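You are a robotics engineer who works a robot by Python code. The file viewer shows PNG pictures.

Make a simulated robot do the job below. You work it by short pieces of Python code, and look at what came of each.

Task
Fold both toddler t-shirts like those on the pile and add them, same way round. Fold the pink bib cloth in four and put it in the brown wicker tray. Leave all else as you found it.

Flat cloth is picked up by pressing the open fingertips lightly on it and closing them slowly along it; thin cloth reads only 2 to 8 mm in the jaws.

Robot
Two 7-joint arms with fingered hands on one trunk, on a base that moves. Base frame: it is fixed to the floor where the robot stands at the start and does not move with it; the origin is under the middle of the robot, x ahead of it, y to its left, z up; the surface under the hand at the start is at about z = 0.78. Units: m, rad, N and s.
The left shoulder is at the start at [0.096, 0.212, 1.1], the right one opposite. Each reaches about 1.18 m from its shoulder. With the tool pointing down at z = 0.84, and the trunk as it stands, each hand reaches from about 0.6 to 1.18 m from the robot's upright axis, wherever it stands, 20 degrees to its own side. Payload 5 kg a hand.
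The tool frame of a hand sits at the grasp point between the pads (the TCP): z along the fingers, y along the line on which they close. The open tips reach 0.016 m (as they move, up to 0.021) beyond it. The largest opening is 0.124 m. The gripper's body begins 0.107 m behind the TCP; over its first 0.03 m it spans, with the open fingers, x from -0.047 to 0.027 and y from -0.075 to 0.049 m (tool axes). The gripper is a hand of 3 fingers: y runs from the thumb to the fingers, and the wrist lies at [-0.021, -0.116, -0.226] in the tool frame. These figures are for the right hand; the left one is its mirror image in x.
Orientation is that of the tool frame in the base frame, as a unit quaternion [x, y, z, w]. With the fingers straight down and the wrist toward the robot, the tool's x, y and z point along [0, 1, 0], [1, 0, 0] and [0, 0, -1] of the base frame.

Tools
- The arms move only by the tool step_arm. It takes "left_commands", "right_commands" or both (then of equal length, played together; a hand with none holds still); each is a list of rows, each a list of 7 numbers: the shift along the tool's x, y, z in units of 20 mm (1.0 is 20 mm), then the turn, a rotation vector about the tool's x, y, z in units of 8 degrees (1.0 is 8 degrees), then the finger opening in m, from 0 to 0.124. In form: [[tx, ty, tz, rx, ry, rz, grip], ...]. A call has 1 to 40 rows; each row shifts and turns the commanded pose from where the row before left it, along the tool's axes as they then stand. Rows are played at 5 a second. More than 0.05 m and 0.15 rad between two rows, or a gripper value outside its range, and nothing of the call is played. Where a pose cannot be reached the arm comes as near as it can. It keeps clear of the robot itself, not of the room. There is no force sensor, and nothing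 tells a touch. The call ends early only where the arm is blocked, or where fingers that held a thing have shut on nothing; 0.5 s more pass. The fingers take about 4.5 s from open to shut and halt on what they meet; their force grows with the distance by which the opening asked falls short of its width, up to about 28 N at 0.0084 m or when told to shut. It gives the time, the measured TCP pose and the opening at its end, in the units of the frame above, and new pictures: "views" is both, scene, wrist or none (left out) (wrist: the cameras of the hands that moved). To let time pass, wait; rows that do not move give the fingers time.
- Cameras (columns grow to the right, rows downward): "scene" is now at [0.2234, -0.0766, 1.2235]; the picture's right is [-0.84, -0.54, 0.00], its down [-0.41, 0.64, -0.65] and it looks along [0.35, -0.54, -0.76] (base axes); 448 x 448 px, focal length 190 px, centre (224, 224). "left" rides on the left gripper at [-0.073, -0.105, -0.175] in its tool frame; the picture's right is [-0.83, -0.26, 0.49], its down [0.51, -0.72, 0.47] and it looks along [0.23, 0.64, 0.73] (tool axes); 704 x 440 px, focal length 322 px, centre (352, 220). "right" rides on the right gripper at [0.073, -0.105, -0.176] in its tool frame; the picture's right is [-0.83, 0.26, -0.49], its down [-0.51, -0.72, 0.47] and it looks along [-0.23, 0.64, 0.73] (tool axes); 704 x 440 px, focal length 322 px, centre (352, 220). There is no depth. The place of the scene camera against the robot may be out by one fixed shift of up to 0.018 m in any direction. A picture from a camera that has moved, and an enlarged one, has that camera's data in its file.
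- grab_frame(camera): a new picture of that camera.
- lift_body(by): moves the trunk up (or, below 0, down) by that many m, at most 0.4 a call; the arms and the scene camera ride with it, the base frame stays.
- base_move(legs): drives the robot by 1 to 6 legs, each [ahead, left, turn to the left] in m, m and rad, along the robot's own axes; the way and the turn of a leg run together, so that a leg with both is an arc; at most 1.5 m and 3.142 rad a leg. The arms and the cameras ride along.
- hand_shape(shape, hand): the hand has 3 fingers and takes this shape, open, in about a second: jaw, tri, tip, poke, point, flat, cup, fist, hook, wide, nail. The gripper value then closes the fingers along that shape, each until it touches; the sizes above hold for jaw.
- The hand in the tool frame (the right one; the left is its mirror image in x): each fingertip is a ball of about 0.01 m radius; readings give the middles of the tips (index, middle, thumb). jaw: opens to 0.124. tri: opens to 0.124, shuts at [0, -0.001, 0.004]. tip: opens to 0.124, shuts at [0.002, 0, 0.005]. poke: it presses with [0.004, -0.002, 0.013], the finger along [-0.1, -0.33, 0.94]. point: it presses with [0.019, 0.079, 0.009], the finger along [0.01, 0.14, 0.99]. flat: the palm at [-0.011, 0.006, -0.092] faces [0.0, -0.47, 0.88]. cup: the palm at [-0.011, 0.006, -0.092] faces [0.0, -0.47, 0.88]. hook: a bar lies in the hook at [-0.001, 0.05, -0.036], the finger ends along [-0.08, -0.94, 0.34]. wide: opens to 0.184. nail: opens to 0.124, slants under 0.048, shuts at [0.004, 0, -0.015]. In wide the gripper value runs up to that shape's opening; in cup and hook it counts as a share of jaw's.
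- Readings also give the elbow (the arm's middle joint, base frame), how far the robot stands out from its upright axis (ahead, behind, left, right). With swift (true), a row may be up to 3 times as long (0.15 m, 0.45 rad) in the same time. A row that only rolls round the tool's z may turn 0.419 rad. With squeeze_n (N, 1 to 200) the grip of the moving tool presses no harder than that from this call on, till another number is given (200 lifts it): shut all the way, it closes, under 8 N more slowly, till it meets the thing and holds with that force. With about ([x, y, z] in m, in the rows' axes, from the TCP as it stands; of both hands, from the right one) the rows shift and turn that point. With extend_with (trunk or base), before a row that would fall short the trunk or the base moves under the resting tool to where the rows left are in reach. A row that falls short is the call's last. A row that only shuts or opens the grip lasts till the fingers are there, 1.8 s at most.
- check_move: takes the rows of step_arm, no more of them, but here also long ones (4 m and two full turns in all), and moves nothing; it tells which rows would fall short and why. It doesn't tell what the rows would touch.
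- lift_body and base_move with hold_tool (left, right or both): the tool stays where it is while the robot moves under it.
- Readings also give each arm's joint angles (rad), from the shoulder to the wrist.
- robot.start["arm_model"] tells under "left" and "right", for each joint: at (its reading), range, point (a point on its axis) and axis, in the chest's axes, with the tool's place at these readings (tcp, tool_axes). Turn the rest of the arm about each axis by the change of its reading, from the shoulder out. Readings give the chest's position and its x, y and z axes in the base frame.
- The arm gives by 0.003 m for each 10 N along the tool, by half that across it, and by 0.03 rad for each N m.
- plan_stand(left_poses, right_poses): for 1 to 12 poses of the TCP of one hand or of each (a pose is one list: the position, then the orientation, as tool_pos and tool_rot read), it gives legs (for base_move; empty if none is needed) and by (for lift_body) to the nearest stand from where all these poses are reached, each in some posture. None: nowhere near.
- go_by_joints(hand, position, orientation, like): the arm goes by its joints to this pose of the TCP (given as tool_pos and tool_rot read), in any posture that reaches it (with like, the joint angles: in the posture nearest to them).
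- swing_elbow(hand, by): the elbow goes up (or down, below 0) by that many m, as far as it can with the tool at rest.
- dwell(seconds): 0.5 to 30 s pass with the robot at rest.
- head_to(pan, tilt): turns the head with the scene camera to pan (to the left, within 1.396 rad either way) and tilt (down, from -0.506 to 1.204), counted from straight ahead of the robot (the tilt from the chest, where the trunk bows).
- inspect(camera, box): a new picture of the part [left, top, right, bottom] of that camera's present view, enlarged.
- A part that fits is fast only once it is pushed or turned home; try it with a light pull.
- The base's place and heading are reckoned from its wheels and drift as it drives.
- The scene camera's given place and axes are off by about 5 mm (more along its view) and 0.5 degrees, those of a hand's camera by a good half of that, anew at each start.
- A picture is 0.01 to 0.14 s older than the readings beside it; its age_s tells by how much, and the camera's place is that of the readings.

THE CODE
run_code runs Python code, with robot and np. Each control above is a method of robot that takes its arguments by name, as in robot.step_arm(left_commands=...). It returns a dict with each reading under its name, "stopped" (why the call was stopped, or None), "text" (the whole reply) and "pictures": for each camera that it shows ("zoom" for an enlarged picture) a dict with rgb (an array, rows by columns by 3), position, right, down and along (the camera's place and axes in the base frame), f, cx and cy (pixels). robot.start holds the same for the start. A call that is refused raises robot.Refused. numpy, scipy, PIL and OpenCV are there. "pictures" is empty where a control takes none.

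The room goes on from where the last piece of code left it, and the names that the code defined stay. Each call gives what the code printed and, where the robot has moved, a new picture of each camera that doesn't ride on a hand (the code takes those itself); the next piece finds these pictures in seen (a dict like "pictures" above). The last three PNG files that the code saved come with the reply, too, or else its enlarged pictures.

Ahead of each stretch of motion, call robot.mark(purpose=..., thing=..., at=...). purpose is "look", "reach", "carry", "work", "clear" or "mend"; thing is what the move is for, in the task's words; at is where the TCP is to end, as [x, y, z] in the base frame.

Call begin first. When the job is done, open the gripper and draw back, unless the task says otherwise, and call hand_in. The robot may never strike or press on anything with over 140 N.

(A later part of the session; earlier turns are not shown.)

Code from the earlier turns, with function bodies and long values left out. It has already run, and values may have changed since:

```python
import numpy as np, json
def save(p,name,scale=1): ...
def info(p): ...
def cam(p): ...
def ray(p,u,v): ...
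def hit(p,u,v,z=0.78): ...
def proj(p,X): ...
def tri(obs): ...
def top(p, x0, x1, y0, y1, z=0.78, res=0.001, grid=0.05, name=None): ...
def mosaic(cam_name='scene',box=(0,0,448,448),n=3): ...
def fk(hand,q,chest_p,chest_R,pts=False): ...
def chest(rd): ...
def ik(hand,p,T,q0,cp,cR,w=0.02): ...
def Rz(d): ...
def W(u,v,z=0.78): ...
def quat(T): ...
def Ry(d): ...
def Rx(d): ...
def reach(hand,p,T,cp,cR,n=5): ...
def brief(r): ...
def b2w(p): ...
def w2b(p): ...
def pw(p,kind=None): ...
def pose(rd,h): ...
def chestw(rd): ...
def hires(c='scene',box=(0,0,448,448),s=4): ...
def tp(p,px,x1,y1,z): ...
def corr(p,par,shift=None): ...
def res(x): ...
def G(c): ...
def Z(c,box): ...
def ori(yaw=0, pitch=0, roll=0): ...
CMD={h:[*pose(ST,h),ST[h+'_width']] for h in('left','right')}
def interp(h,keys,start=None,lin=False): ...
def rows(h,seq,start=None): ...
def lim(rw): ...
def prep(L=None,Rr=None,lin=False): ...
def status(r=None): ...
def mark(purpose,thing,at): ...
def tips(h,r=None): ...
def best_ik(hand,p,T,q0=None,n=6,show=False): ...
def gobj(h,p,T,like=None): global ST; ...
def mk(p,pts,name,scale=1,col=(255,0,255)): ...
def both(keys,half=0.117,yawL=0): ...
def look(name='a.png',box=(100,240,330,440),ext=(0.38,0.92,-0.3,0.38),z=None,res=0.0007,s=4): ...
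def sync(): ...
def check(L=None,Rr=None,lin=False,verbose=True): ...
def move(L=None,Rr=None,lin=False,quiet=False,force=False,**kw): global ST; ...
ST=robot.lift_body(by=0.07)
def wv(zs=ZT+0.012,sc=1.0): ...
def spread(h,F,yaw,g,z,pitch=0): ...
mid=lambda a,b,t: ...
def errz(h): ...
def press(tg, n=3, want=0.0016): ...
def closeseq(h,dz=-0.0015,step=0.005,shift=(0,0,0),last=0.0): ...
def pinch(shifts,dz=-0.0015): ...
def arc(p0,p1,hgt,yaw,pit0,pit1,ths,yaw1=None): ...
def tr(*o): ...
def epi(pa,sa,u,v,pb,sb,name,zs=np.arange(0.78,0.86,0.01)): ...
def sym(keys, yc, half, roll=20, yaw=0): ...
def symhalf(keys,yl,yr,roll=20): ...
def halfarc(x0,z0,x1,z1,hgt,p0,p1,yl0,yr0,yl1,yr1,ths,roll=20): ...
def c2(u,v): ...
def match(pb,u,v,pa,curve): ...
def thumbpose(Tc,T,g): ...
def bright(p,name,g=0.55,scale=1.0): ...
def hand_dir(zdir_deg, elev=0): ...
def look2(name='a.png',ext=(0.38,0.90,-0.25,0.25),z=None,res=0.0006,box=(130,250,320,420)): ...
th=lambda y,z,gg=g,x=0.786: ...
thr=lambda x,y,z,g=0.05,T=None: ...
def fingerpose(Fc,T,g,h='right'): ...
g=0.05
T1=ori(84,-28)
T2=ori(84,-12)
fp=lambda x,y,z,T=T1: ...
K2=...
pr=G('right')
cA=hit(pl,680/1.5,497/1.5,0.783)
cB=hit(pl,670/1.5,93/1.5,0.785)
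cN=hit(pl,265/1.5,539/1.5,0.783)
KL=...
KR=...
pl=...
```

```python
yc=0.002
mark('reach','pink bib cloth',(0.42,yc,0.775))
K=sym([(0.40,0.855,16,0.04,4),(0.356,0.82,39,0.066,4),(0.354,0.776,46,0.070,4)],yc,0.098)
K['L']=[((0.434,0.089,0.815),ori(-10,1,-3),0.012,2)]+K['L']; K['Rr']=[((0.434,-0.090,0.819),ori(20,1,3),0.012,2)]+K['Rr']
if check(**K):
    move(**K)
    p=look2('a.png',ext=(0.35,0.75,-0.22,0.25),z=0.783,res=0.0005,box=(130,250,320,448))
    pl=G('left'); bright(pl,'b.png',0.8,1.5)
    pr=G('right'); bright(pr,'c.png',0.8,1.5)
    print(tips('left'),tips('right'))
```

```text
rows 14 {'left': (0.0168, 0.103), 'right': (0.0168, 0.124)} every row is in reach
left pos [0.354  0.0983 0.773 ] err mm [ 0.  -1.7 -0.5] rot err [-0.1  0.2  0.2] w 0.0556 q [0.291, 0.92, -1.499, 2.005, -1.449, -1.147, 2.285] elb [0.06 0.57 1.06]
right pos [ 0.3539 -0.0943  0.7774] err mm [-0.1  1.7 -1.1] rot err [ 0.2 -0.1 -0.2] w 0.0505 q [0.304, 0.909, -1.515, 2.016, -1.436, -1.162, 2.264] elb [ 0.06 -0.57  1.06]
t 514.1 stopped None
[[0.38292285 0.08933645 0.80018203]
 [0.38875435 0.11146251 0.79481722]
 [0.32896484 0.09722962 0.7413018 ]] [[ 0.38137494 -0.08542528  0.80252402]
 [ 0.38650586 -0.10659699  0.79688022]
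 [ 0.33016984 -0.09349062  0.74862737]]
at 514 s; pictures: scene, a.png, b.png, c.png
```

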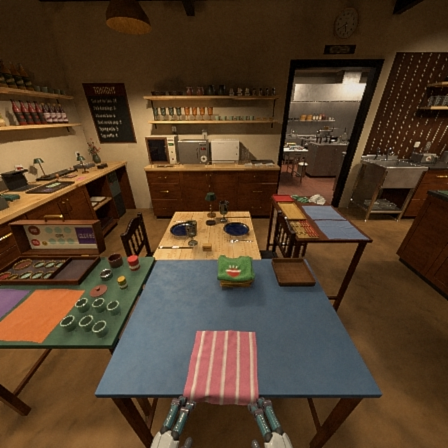

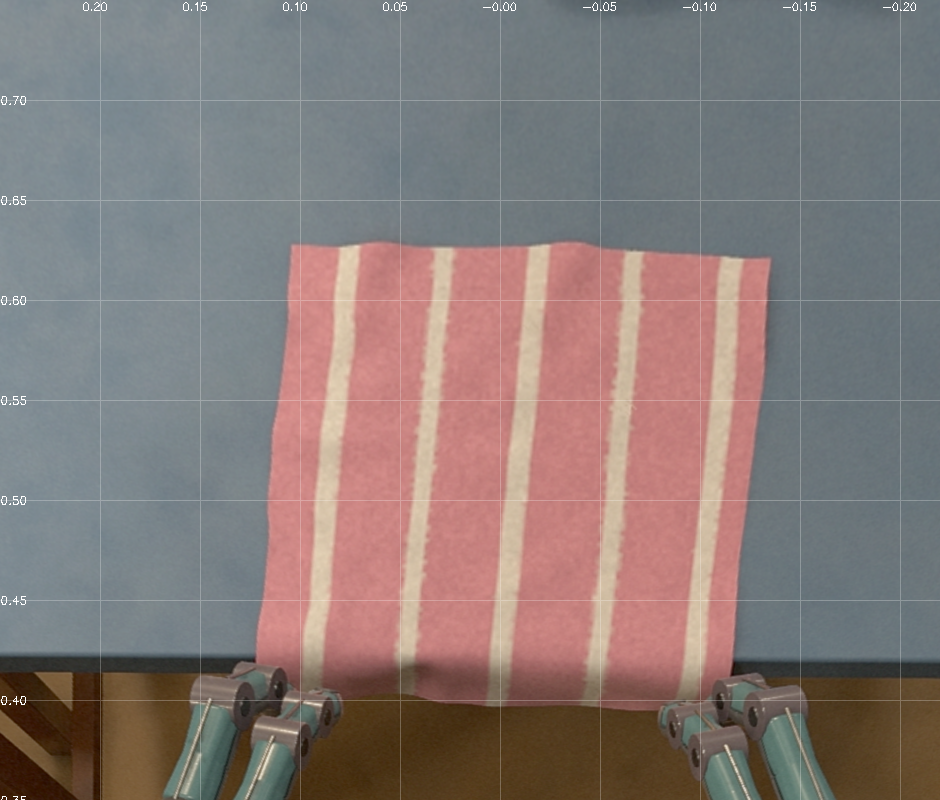

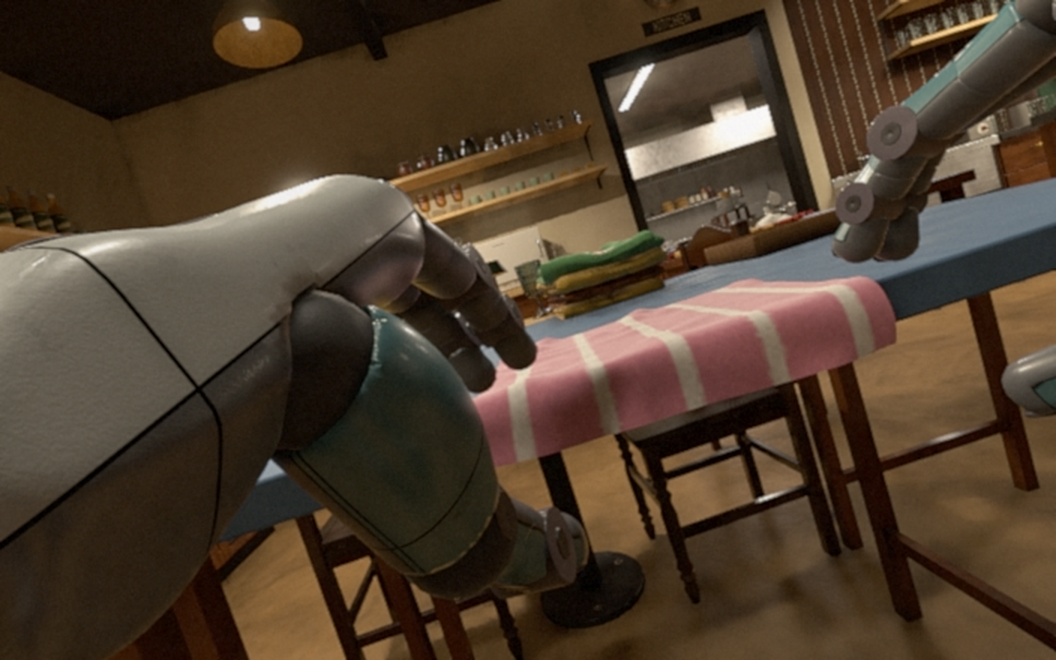

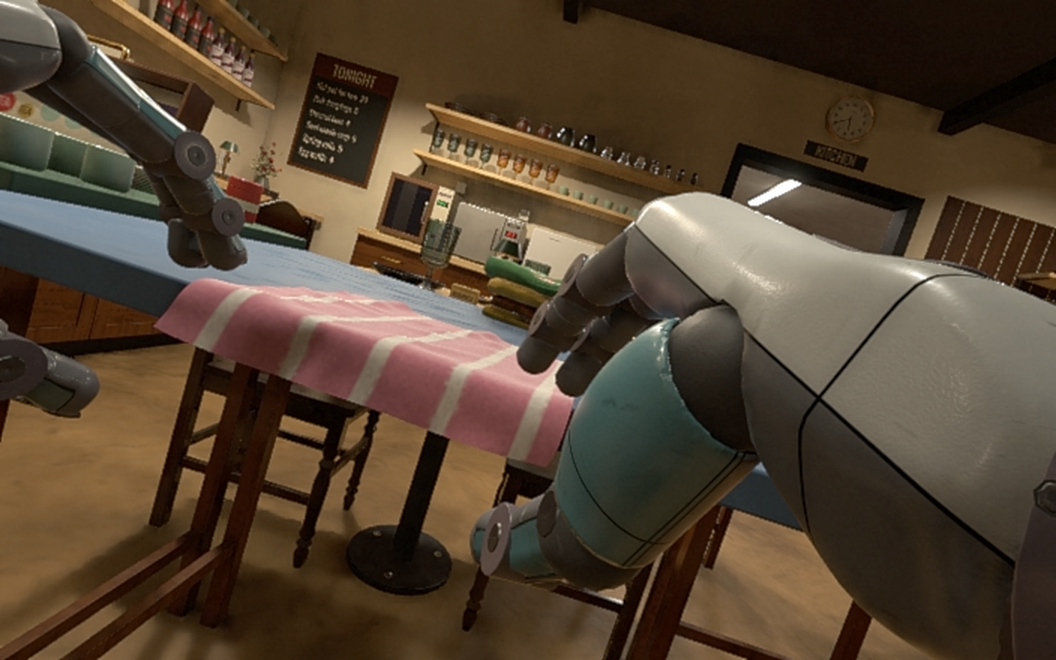

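```python
tr((pl,1.5,526,460),(pr,1.5,203,347)); tr((pl,1.5,612,434),(pr,1.5,286,378)); tr((pl,1.5,696,407),(pr,1.5,358,403)); tr((pl,1.5,782,382),(pr,1.5,436,432)); tr((pl,1.5,867,354),(pr,1.5,518,458)); tr((pl,1.5,895,342),(pr,1.5,548,466))
```

```text
[0.4135 0.1027 0.7442] [0.0025 0.0025]
[0.4164 0.0515 0.7418] [0.0022 0.0022]
[0.4077 0.0034 0.7443] [0.002 0.002]
[ 0.4025 -0.0447  0.7445] [0.0021 0.0021]
[ 0.3986 -0.092   0.7463] [0.0024 0.0024]
[ 0.3984 -0.1087  0.7476] [0.0022 0.0022]
at 514 s; pictures: none, as the robot has not moved
```

```python
def symthumb(keys,yc,half,pitch=46,roll=20,hands='LR'):
    L=[];Rr=[]
    for x,z,g,n in keys:
        Tl=ori(0,pitch,-roll); Tr=ori(0,pitch,roll); gg=max(g,0.003)
        L.append((thumbpose((x,yc+half,z-0.0025),Tl,gg),Tl,g,n)); Rr.append((thumbpose((x,yc-half,z+0.0025),Tr,gg),Tr,g,n))
    return dict(L=L,Rr=Rr)
yc=0.003
K=symthumb([(0.365,0.729,0.086,4),(0.420,0.727,0.086,4),(0.420,0.7355,0.086,2)],yc,0.097)
if check(**K):
    move(**K)
    print(tips('left'),tips('right'))
    pl=G('left'); bright(pl,'b.png',0.8,1.5)
    pr=G('right'); bright(pr,'c.png',0.8,1.5)
```

```text
rows 10 {'left': (0.0181, 0.0), 'right': (0.0181, 0.0)} every row is in reach
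left pos [0.4546 0.0995 0.773 ] err mm [-0.5 -1.5 -0.4] rot err [-0.1  0.3  0.2] w 0.0867 q [0.41, 0.883, -1.431, 1.929, -1.328, -1.023, 2.297] elb [0.1  0.56 1.06]
right pos [ 0.4549 -0.093   0.7776] err mm [-0.2  2.1 -0.8] rot err [ 0.2  0.1 -0.2] w 0.0848 q [0.433, 0.873, -1.457, 1.939, -1.309, -1.044, 2.276] elb [ 0.11 -0.56  1.06]
t 517.3 stopped None
[[0.49313816 0.09031641 0.80938711]
 [0.4986446  0.11203524 0.80418122]
 [0.42080092 0.09816973 0.73210821]] [[ 0.49320691 -0.08297988  0.81378938]
 [ 0.49822256 -0.10650875  0.8072613 ]
 [ 0.42018274 -0.09133878  0.73620168]]
at 517 s; pictures: scene, b.png, c.png
```

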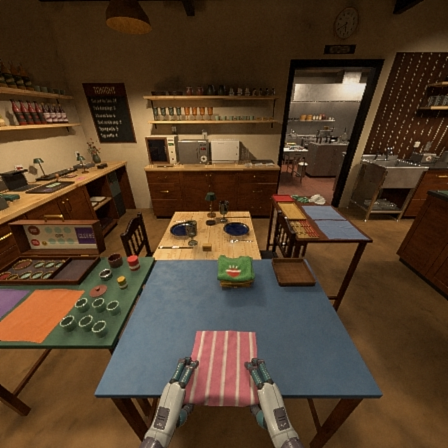

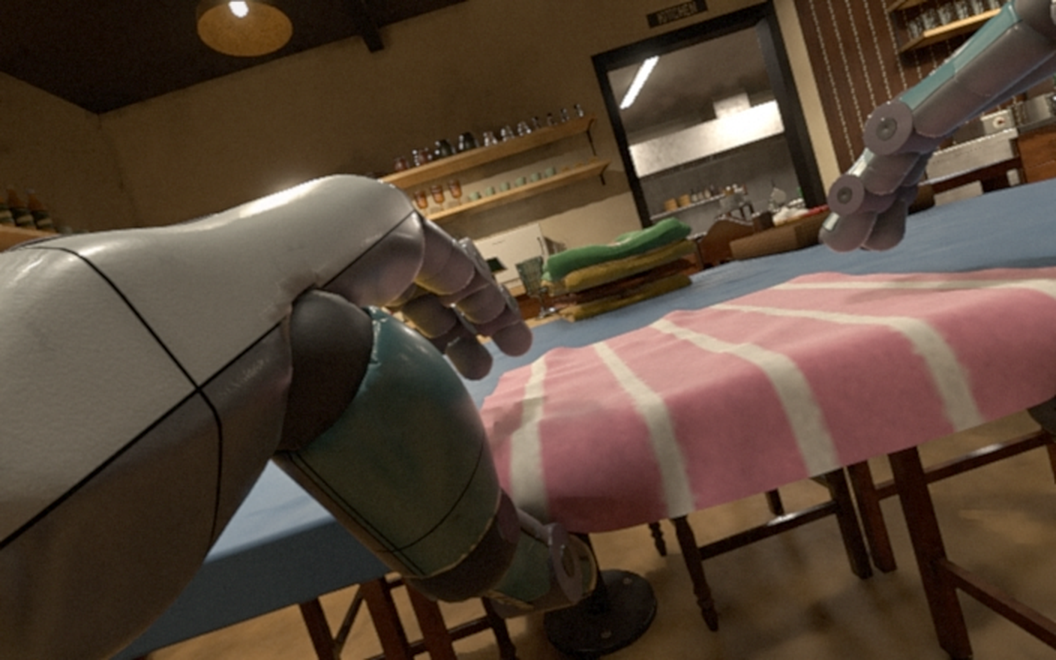

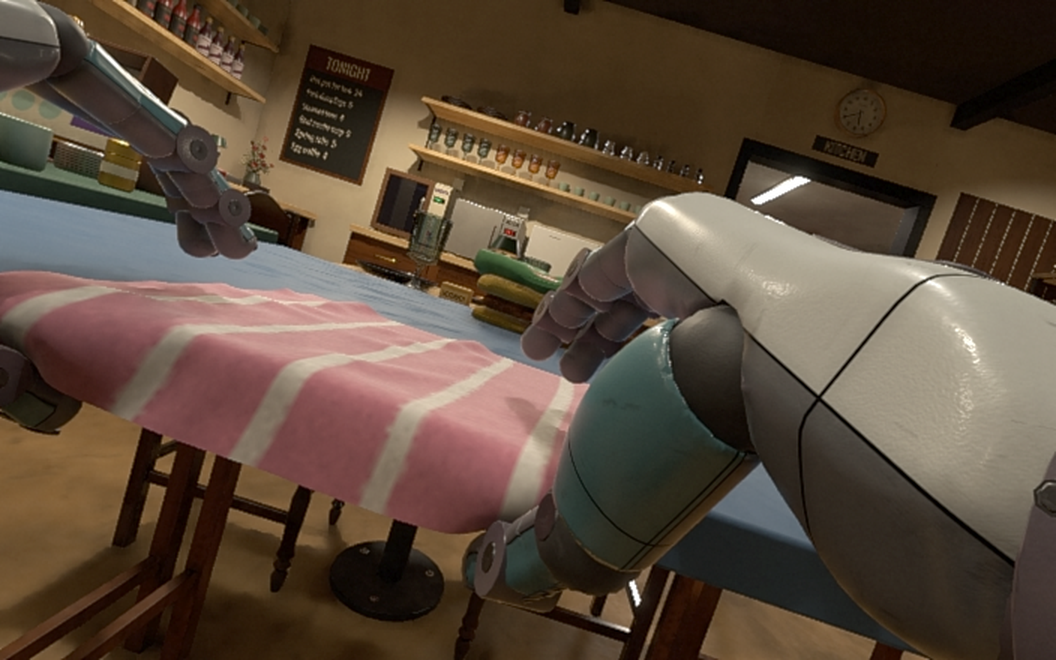

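```python
K=symthumb([(0.409,0.739,0.078,2),(0.401,0.751,0.064,3),(0.396,0.766,0.044,3),(0.394,0.779,0.026,3)],yc,0.097)
move(**K,quiet=True)
p=hires('scene',(160,370,290,430),6); bright(p,'a.png',0.8,1.4)
pl=G('left'); bright(pl,'b.png',0.8,1.5)
pr=G('right'); bright(pr,'c.png',0.8,1.5)
status()
```

```text
left pos [0.4081 0.0994 0.7943] err mm [-0.2 -1.7 -1.1] rot err [-0.1  0.3  0.2] w 0.0275 q [0.361, 0.927, -1.457, 2.026, -1.353, -1.08, 2.253] elb [0.08 0.57 1.07]
right pos [ 0.4084 -0.0932  0.7989] err mm [ 0.1  1.8 -1.5] rot err [ 0.2  0.1 -0.2] w 0.0294 q [0.382, 0.915, -1.48, 2.035, -1.335, -1.101, 2.231] elb [ 0.09 -0.57  1.07]
t 520.0 stopped None
at 520 s; pictures: scene, a.png, b.png, c.png
```

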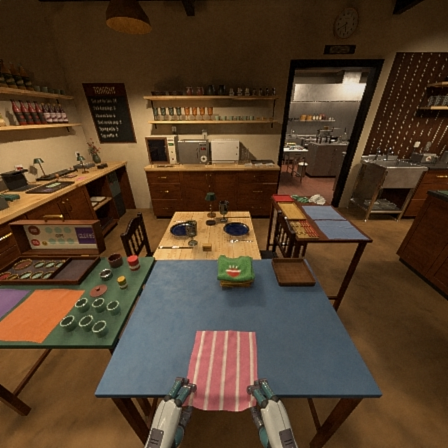

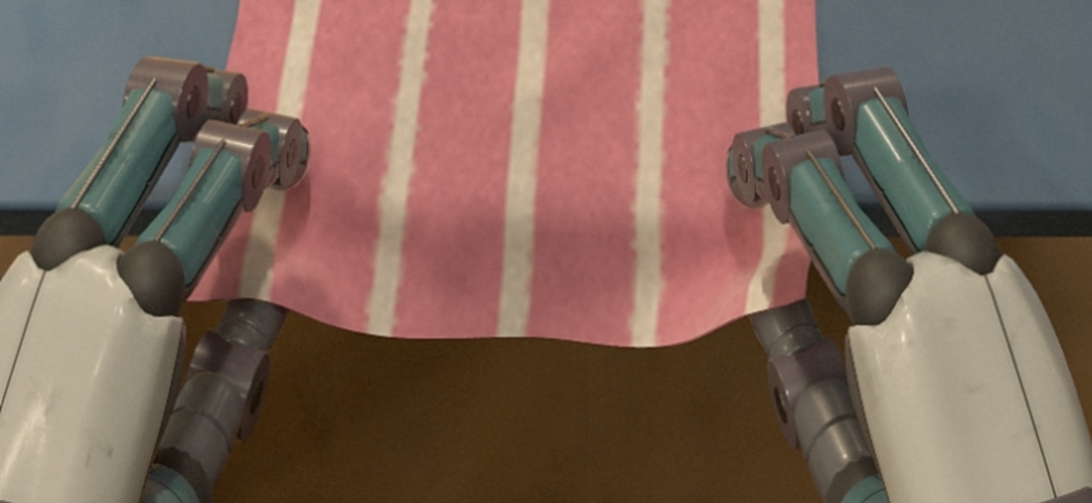

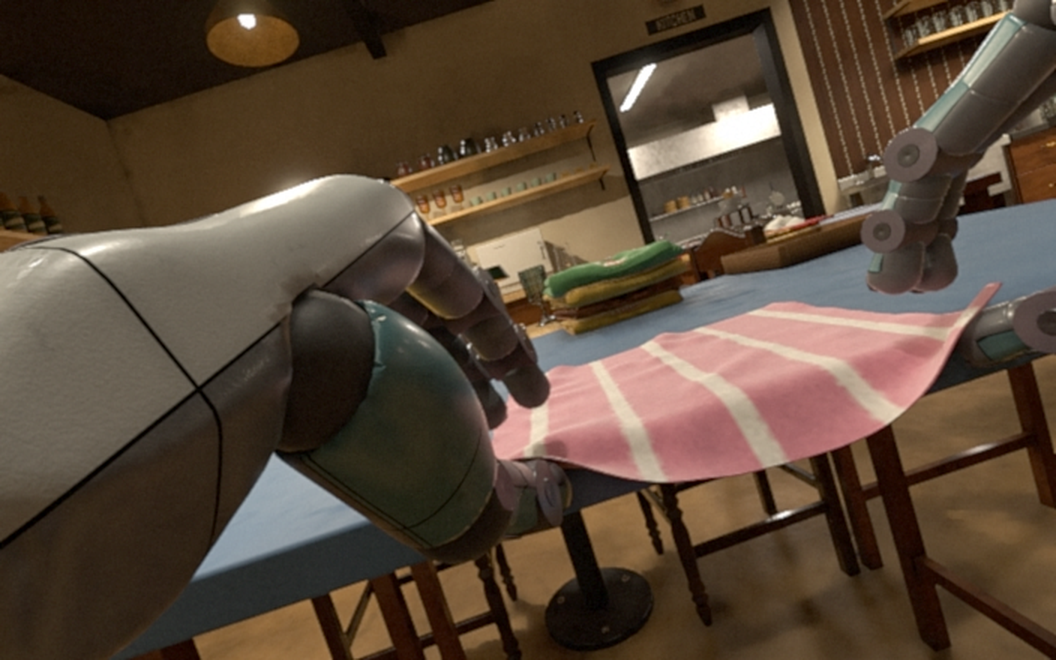

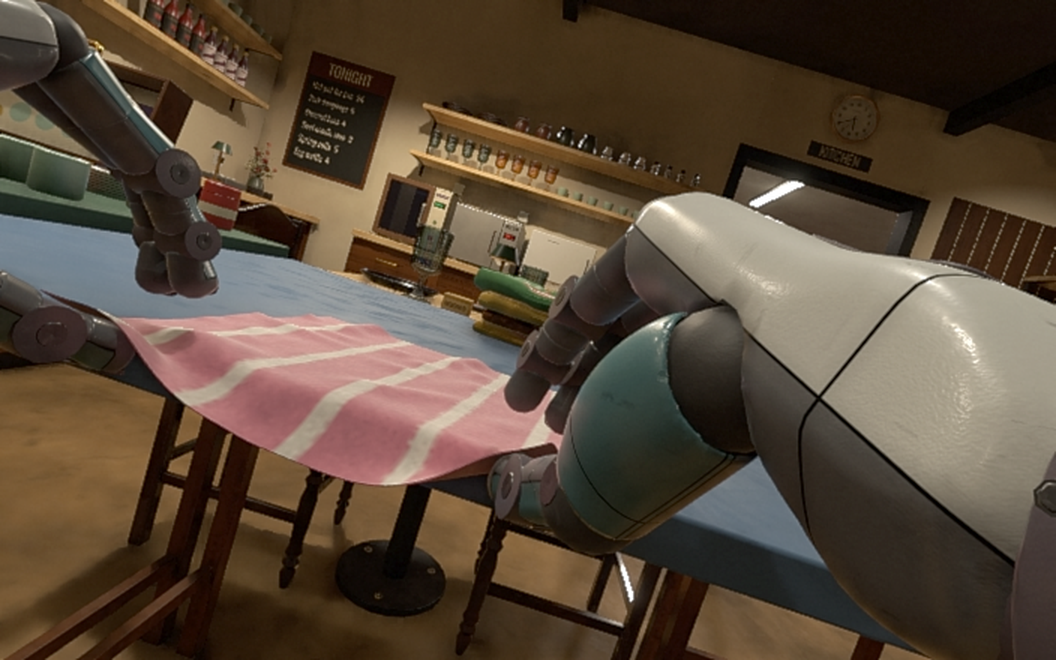

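```python
K=symthumb([(0.398,0.780,0.018,2),(0.399,0.782,0.012,1),(0.399,0.783,0.0,1),(0.399,0.783,0.0,2)],yc,0.097)
move(**K)
print(ST['left_fingertips'],ST['right_fingertips'])
p=hires('scene',(160,370,290,430),6); bright(p,'a.png',0.8,1.4)
pl=G('left'); bright(pl,'b.png',0.8,1.5)
pr=G('right'); bright(pr,'c.png',0.8,1.5)
```

```text
left pos [0.4051 0.0996 0.7904] err mm [-0.2 -1.4 -0.7] rot err [-0.1  0.2  0.2] w 0.0 q [0.356, 0.923, -1.459, 2.018, -1.361, -1.084, 2.26] elb [0.08 0.57 1.07]
right pos [ 0.4046 -0.0933  0.795 ] err mm [-0.7  1.8 -1.1] rot err [ 0.2  0.1 -0.2] w 0.0 q [0.375, 0.911, -1.482, 2.028, -1.346, -1.103, 2.238] elb [ 0.09 -0.57  1.06]
t 522.4 stopped None
[[-0.0086, 0.0044, 0.0055], [0.0164, 0.0051, 0.0055], [0.0011, -0.0109, 0.0046]] [[0.0084, 0.0083, 0.0057], [-0.0155, 0.0096, 0.0047], [0.0006, -0.0108, 0.0041]]
at 526 s; pictures: scene, a.png, b.png, c.png
```

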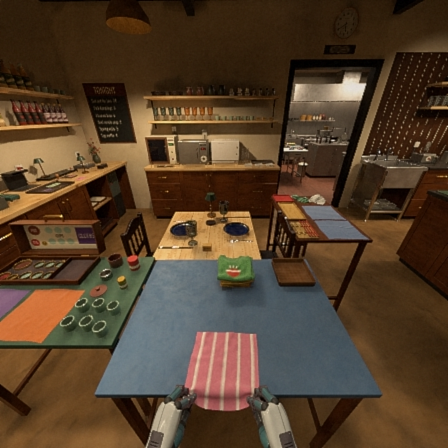

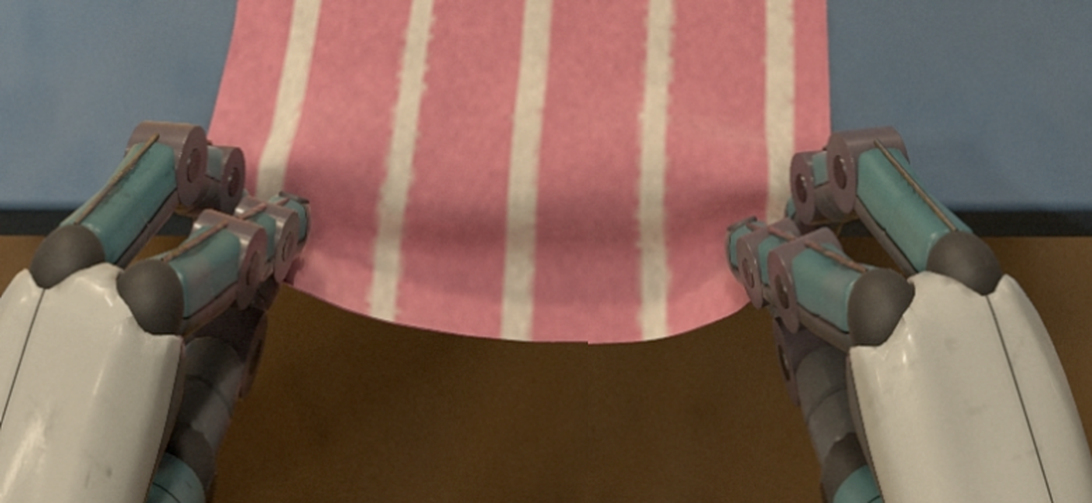

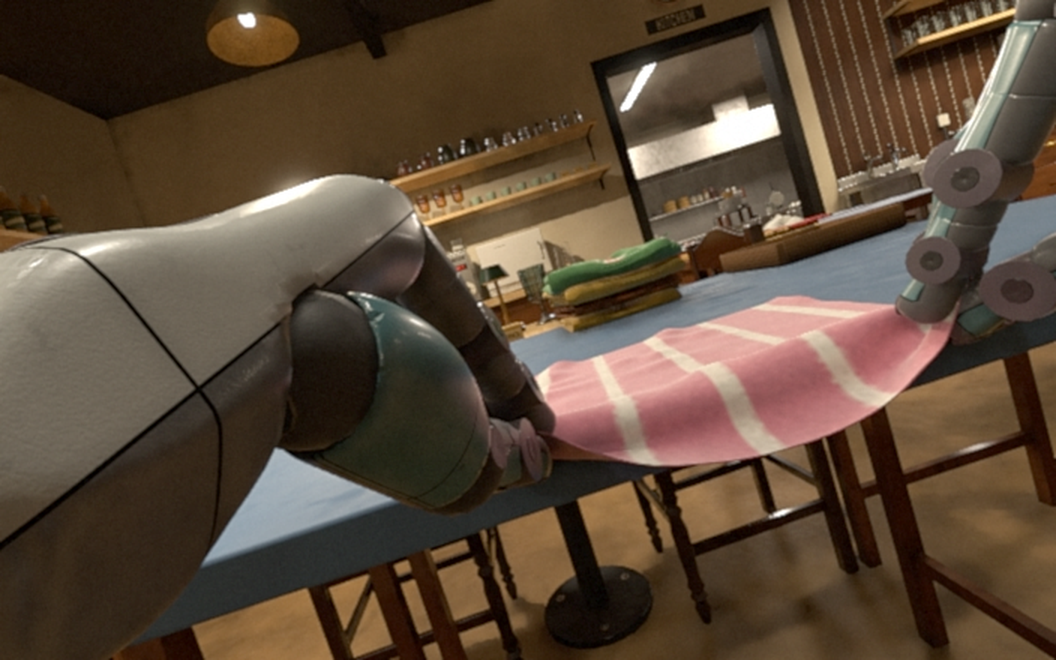

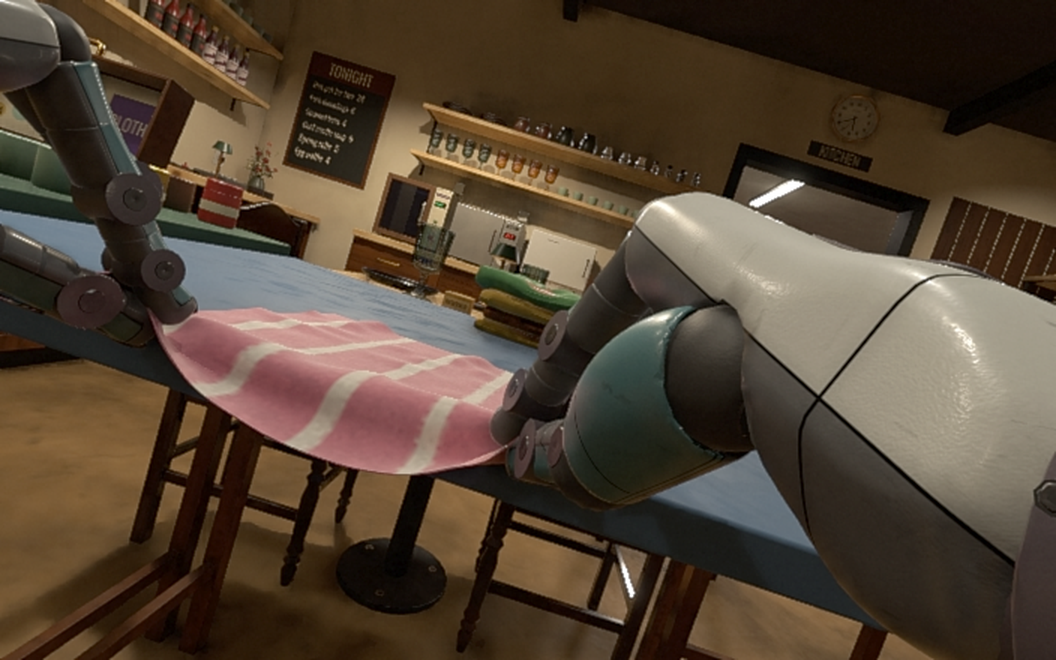

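```python
p=look2('c.png',ext=(0.35,0.75,-0.22,0.25),z=0.783,res=0.0005,box=(130,250,320,448))
mark('work','pink bib cloth',(0.605,-0.017,0.812))
ths=np.linspace(0,180,21)[1:]
z0=(CMD['left'][0][2]+CMD['right'][0][2])/2
L_,R_=halfarc(0.405,z0,0.605,0.812,0.078,46,-40,CMD['left'][0][1],CMD['right'][0][1],-0.017+0.103,-0.017-0.103,ths)
if check(L=L_,Rr=R_):
    move(L=L_[:16],Rr=R_[:16])
    p=look2('a.png',ext=(0.42,0.75,-0.22,0.20),z=0.783,res=0.0005)
    pl=G('left'); bright(pl,'b.png',0.8,1.5)
```

```text
rows 20 {'left': (0.0159, 0.075), 'right': (0.016, 0.075)} every row is in reach
left pos [0.5859 0.0856 0.8525] err mm [ 0.  -1.8 -1.1] rot err [-0.2  0.1 -0.1] w 0.0 q [1.115, 0.813, -1.428, 1.819, 1.014, -1.007, 1.227] elb [0.31 0.53 1.18]
right pos [ 0.5854 -0.1165  0.8576] err mm [-0.5  1.1 -1. ] rot err [-0.1 -0.2 -0.2] w 0.0 q [1.138, 0.867, -1.45, 1.836, 1.035, -0.983, 1.211] elb [ 0.3  -0.55  1.2 ]
t 530.1 stopped None
at 532 s; pictures: scene, c.png, a.png, b.png
```

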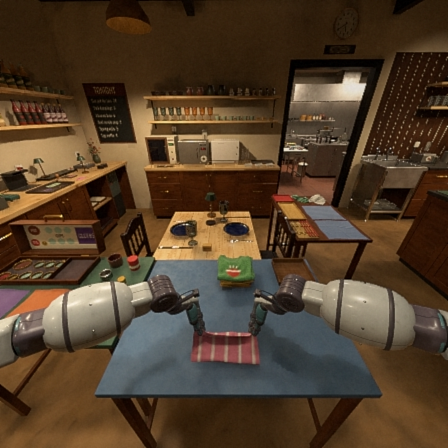

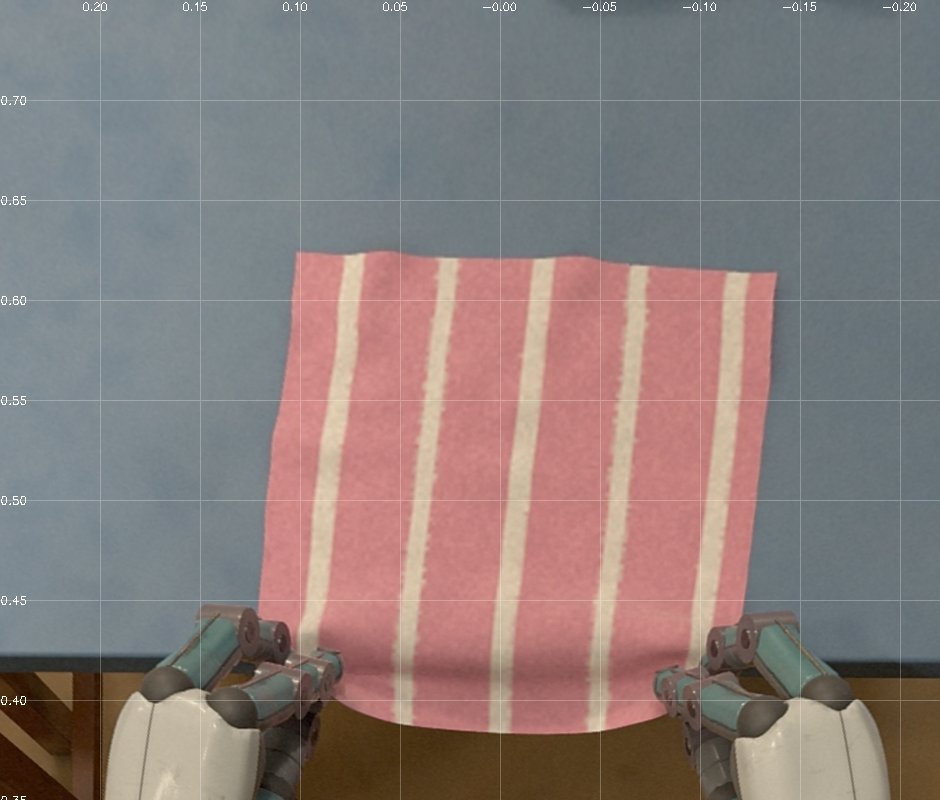

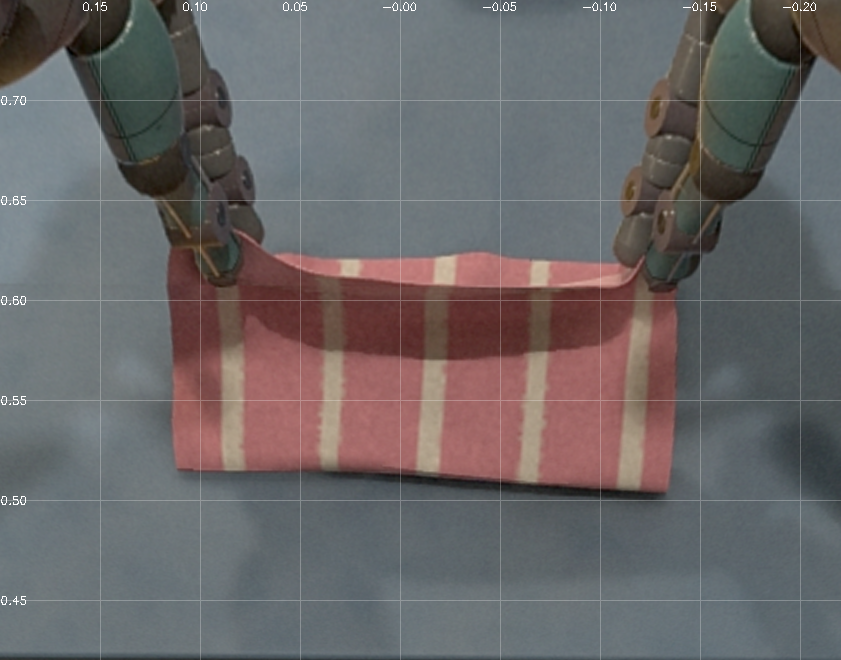

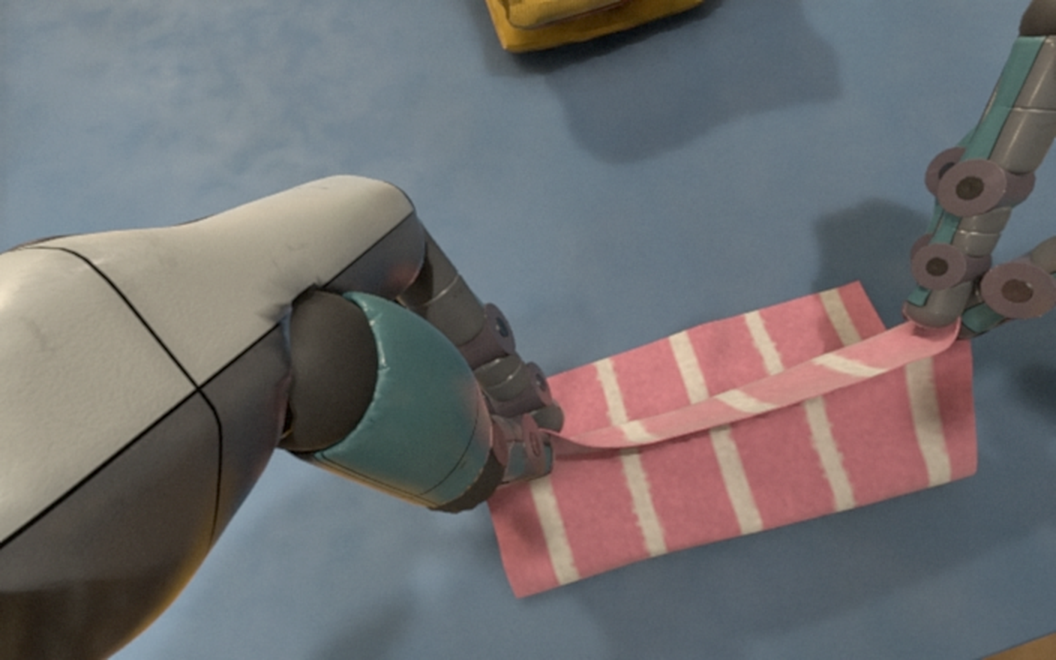

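```python
pr=G('right'); bright(pr,'b.png',0.8,1.5)
q=hires('scene',(185,320,270,370),6); bright(q,'a.png',0.8,2)
q2=hires('left',(310,170,670,410),3); bright(q2,'c.png',0.8,1.0)
```

```text
at 532 s; pictures: b.png, a.png, c.png
```

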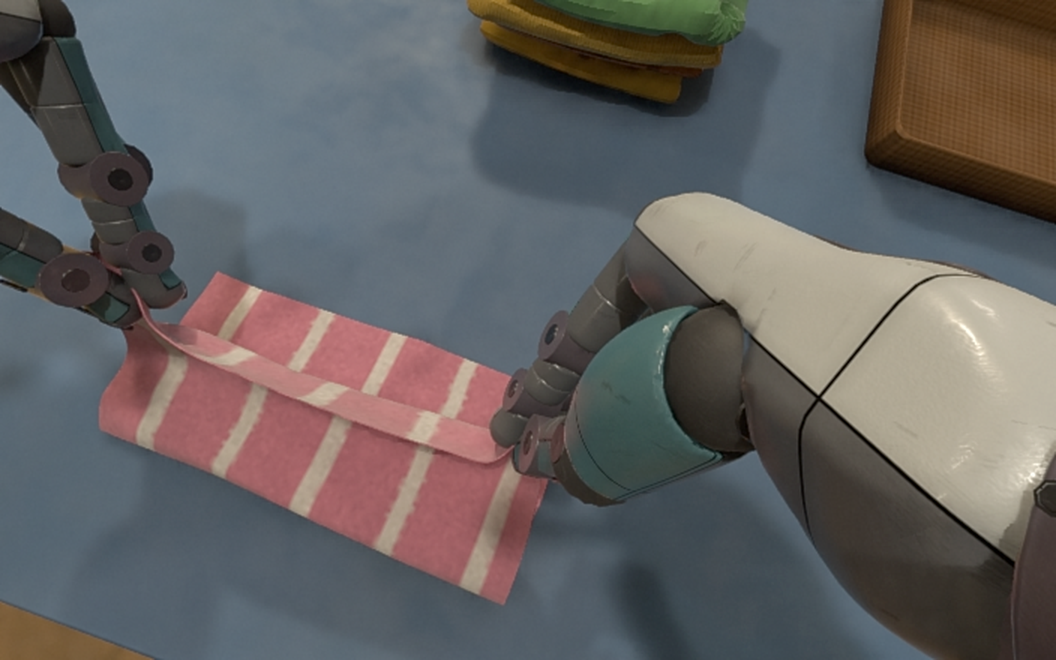

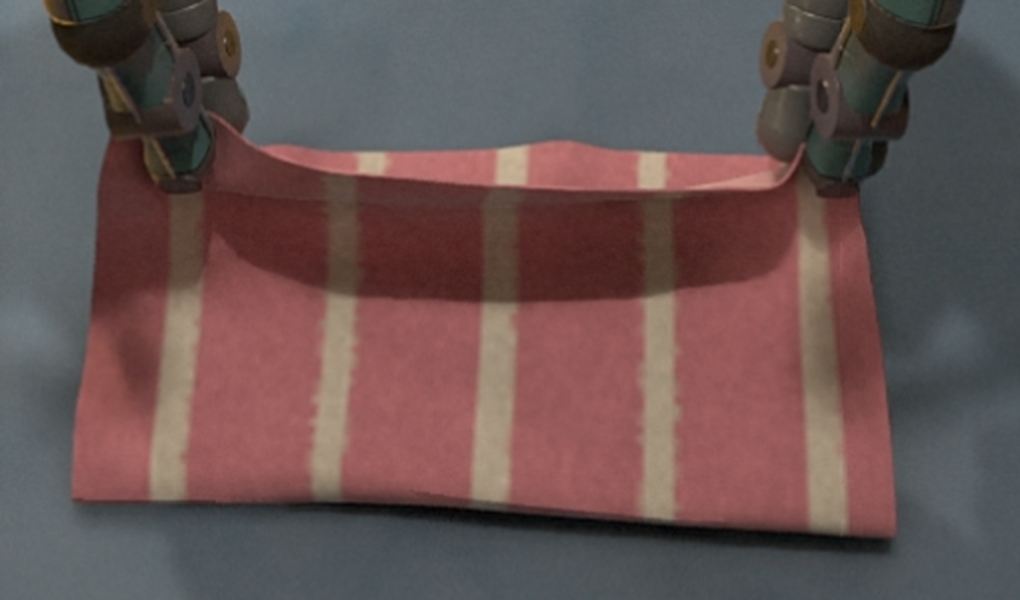

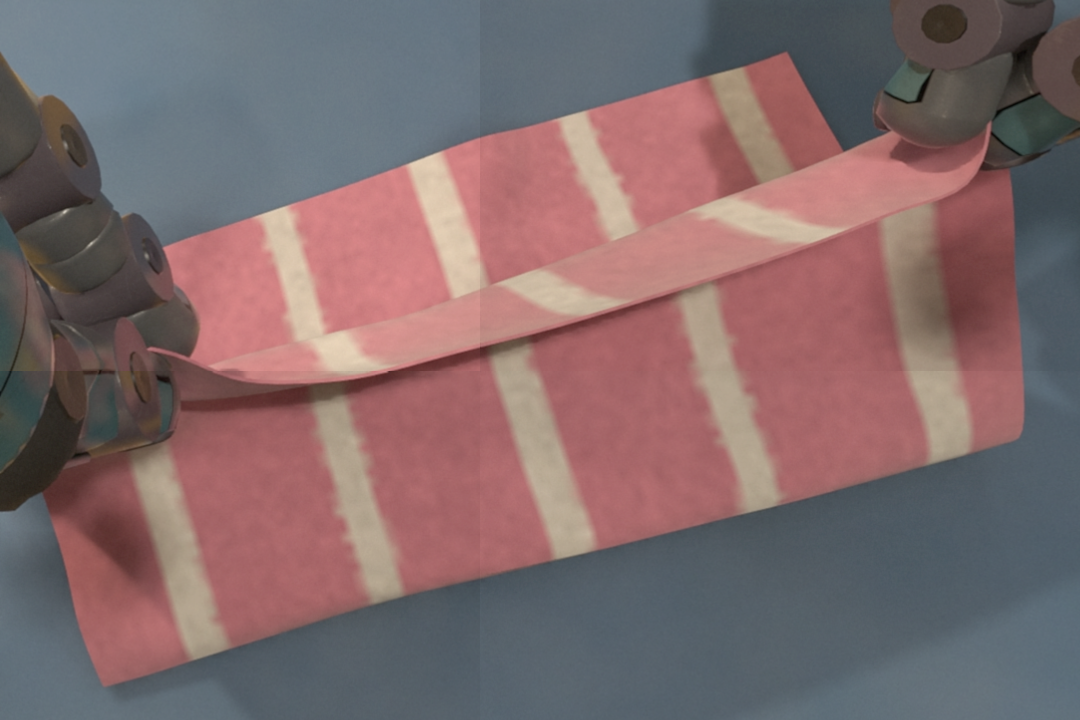

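```python
tr((q2,1,603,312),(pr,1.5,316,404)); tr((q2,1,365,376),(pr,1.5,226,365)); tr((q2,1,820,242),(pr,1.5,420,443))
tr((q2,1,573,556),(pr,1.5,300,513)); tr((q2,1,104,686),(pr,1.5,100,428)); tr((q2,1,1022,435),(pr,1.5,504,604))
tr((q2,1,425,158),(pr,1.5,397,336)); print(hit(pr,217/1.5,272/1.5,0.783),hit(q2,787,52,0.783))
```

```text
[ 0.565  -0.0194  0.8517] [0.0017 0.0017]
[0.5686 0.032  0.8418] [0.0021 0.0021]
[ 0.5639 -0.0699  0.8517] [0.0011 0.0011]
[ 0.5099 -0.012   0.7893] [0.0018 0.0018]
[0.5163 0.1147 0.7833] [0.0023 0.0023]
[ 0.5023 -0.1315  0.7939] [0.0009 0.0009]
[ 0.6222 -0.021   0.7815] [0.0005 0.0005]
[0.62517117 0.10028841 0.783     ] [ 0.61771342 -0.13679718  0.783     ]
at 532 s; pictures: none, as the robot has not moved
```

```python
KL=[((0.604,0.087,0.830),ori(0,-33,-20),0.0,2),((0.615,0.087,0.8095),ori(0,-40,-20),0.0,3)]
KR=[((0.598,-0.123,0.835),ori(0,-33,20),0.0,2),((0.607,-0.124,0.8145),ori(0,-40,20),0.0,3)]
move(L=KL,Rr=KR)
p=look2('a.png',ext=(0.42,0.75,-0.22,0.20),z=0.783,res=0.0005)
pl=G('left'); bright(pl,'b.png',0.8,1.5)
pr=G('right'); bright(pr,'c.png',0.8,1.5)
```

```text
left pos [0.6148 0.0846 0.8093] err mm [-0.2 -2.4 -0.2] rot err [-0.3 -0.3 -0.1] w 0.0 q [1.131, 0.658, -1.417, 1.471, 1.36, -1.136, 0.972] elb [0.35 0.47 1.16]
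right pos [ 0.606  -0.123   0.8147] err mm [-1.   1.   0.2] rot err [ 0.2 -0.2 -0.3] w 0.0 q [1.147, 0.73, -1.443, 1.513, 1.389, -1.117, 0.956] elb [ 0.34 -0.51  1.18]
t 533.3 stopped None
at 533 s; pictures: scene, a.png, b.png, c.png
```

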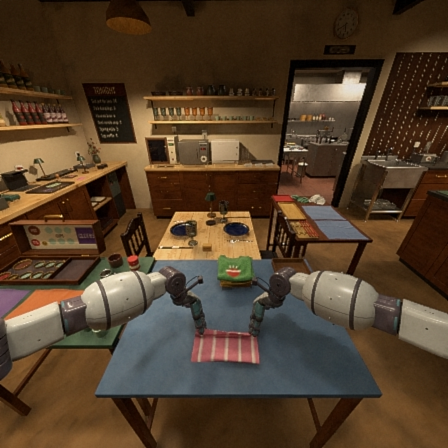

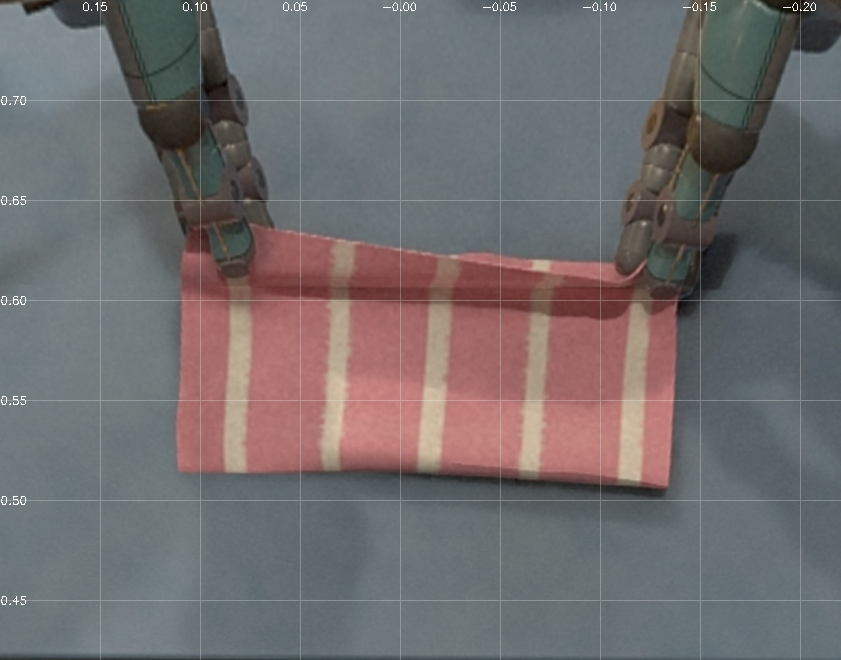

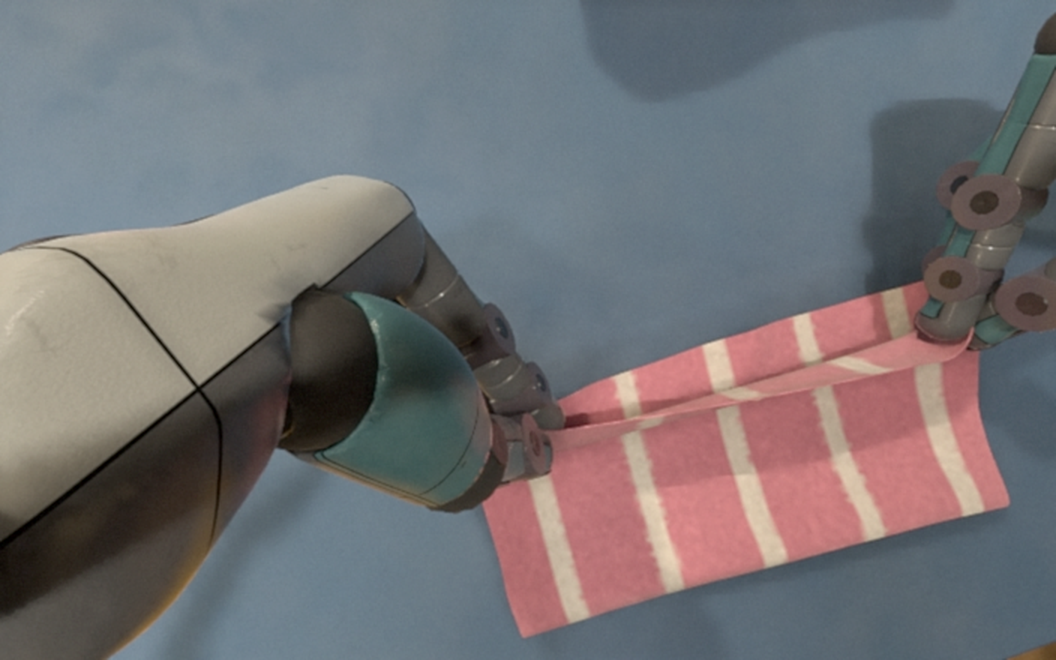

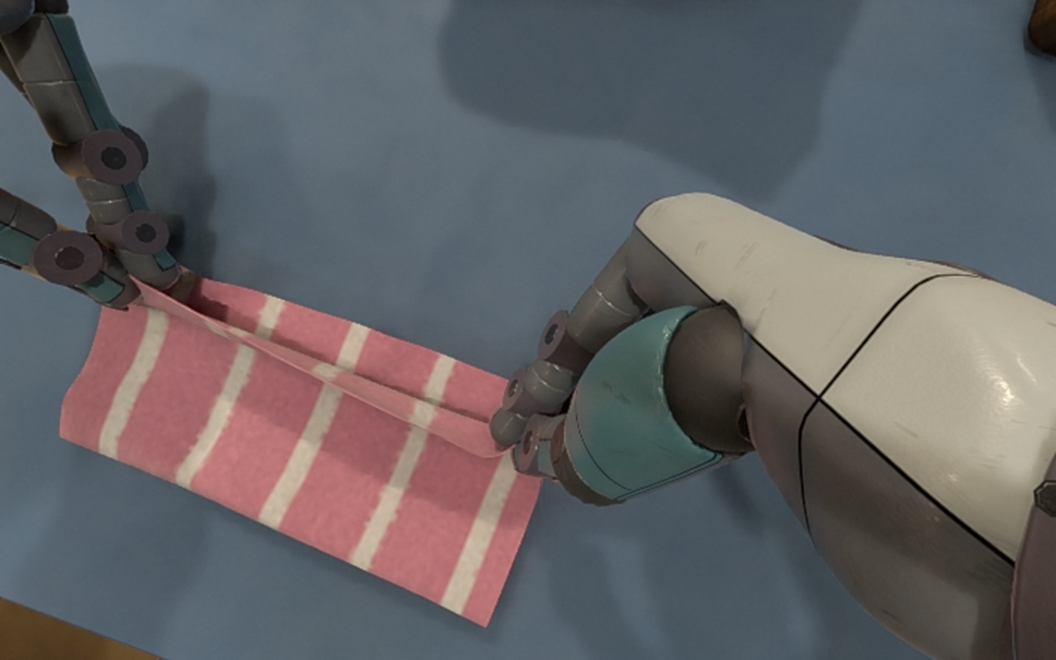

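```python
mark('clear','pink bib cloth',(0.65,-0.018,0.86))
Tl=ori(0,-40,-20);Tr_=ori(0,-40,20)
KL=[((0.618,0.087,0.814),Tl,0.016,2),((0.645,0.090,0.817),Tl,0.020,3),((0.665,0.095,0.835),ori(0,-36,-18),0.022,2),((0.660,0.120,0.875),ori(-10,-20,-10),0.022,3)]
KR=[((0.610,-0.124,0.819),Tr_,0.016,2),((0.638,-0.127,0.822),Tr_,0.020,3),((0.658,-0.132,0.840),ori(0,-36,18),0.022,2),((0.650,-0.150,0.875),ori(12,-20,10),0.030,3)]
move(L=KL,Rr=KR)
p=look2('a.png',ext=(0.42,0.75,-0.22,0.20),z=0.783,res=0.0005)
pl=G('left'); bright(pl,'b.png',0.8,1.5)
pr=G('right'); bright(pr,'c.png',0.8,1.5)
```

```text
left pos [0.6598 0.1183 0.8736] err mm [-0.2 -1.7 -1.4] rot err [-0.1 -0.1  0.1] w 0.0224 q [1.25, 0.742, -1.471, 1.649, 1.101, -1.068, 0.871] elb [0.35 0.51 1.21]
right pos [ 0.6496 -0.1489  0.8751] err mm [-0.4  1.1  0.1] rot err [ 0.  -0.1 -0.3] w 0.0281 q [1.258, 0.799, -1.491, 1.677, 1.133, -1.044, 0.819] elb [ 0.34 -0.53  1.22]
t 536.1 stopped None
at 536 s; pictures: scene, a.png, b.png, c.png
```

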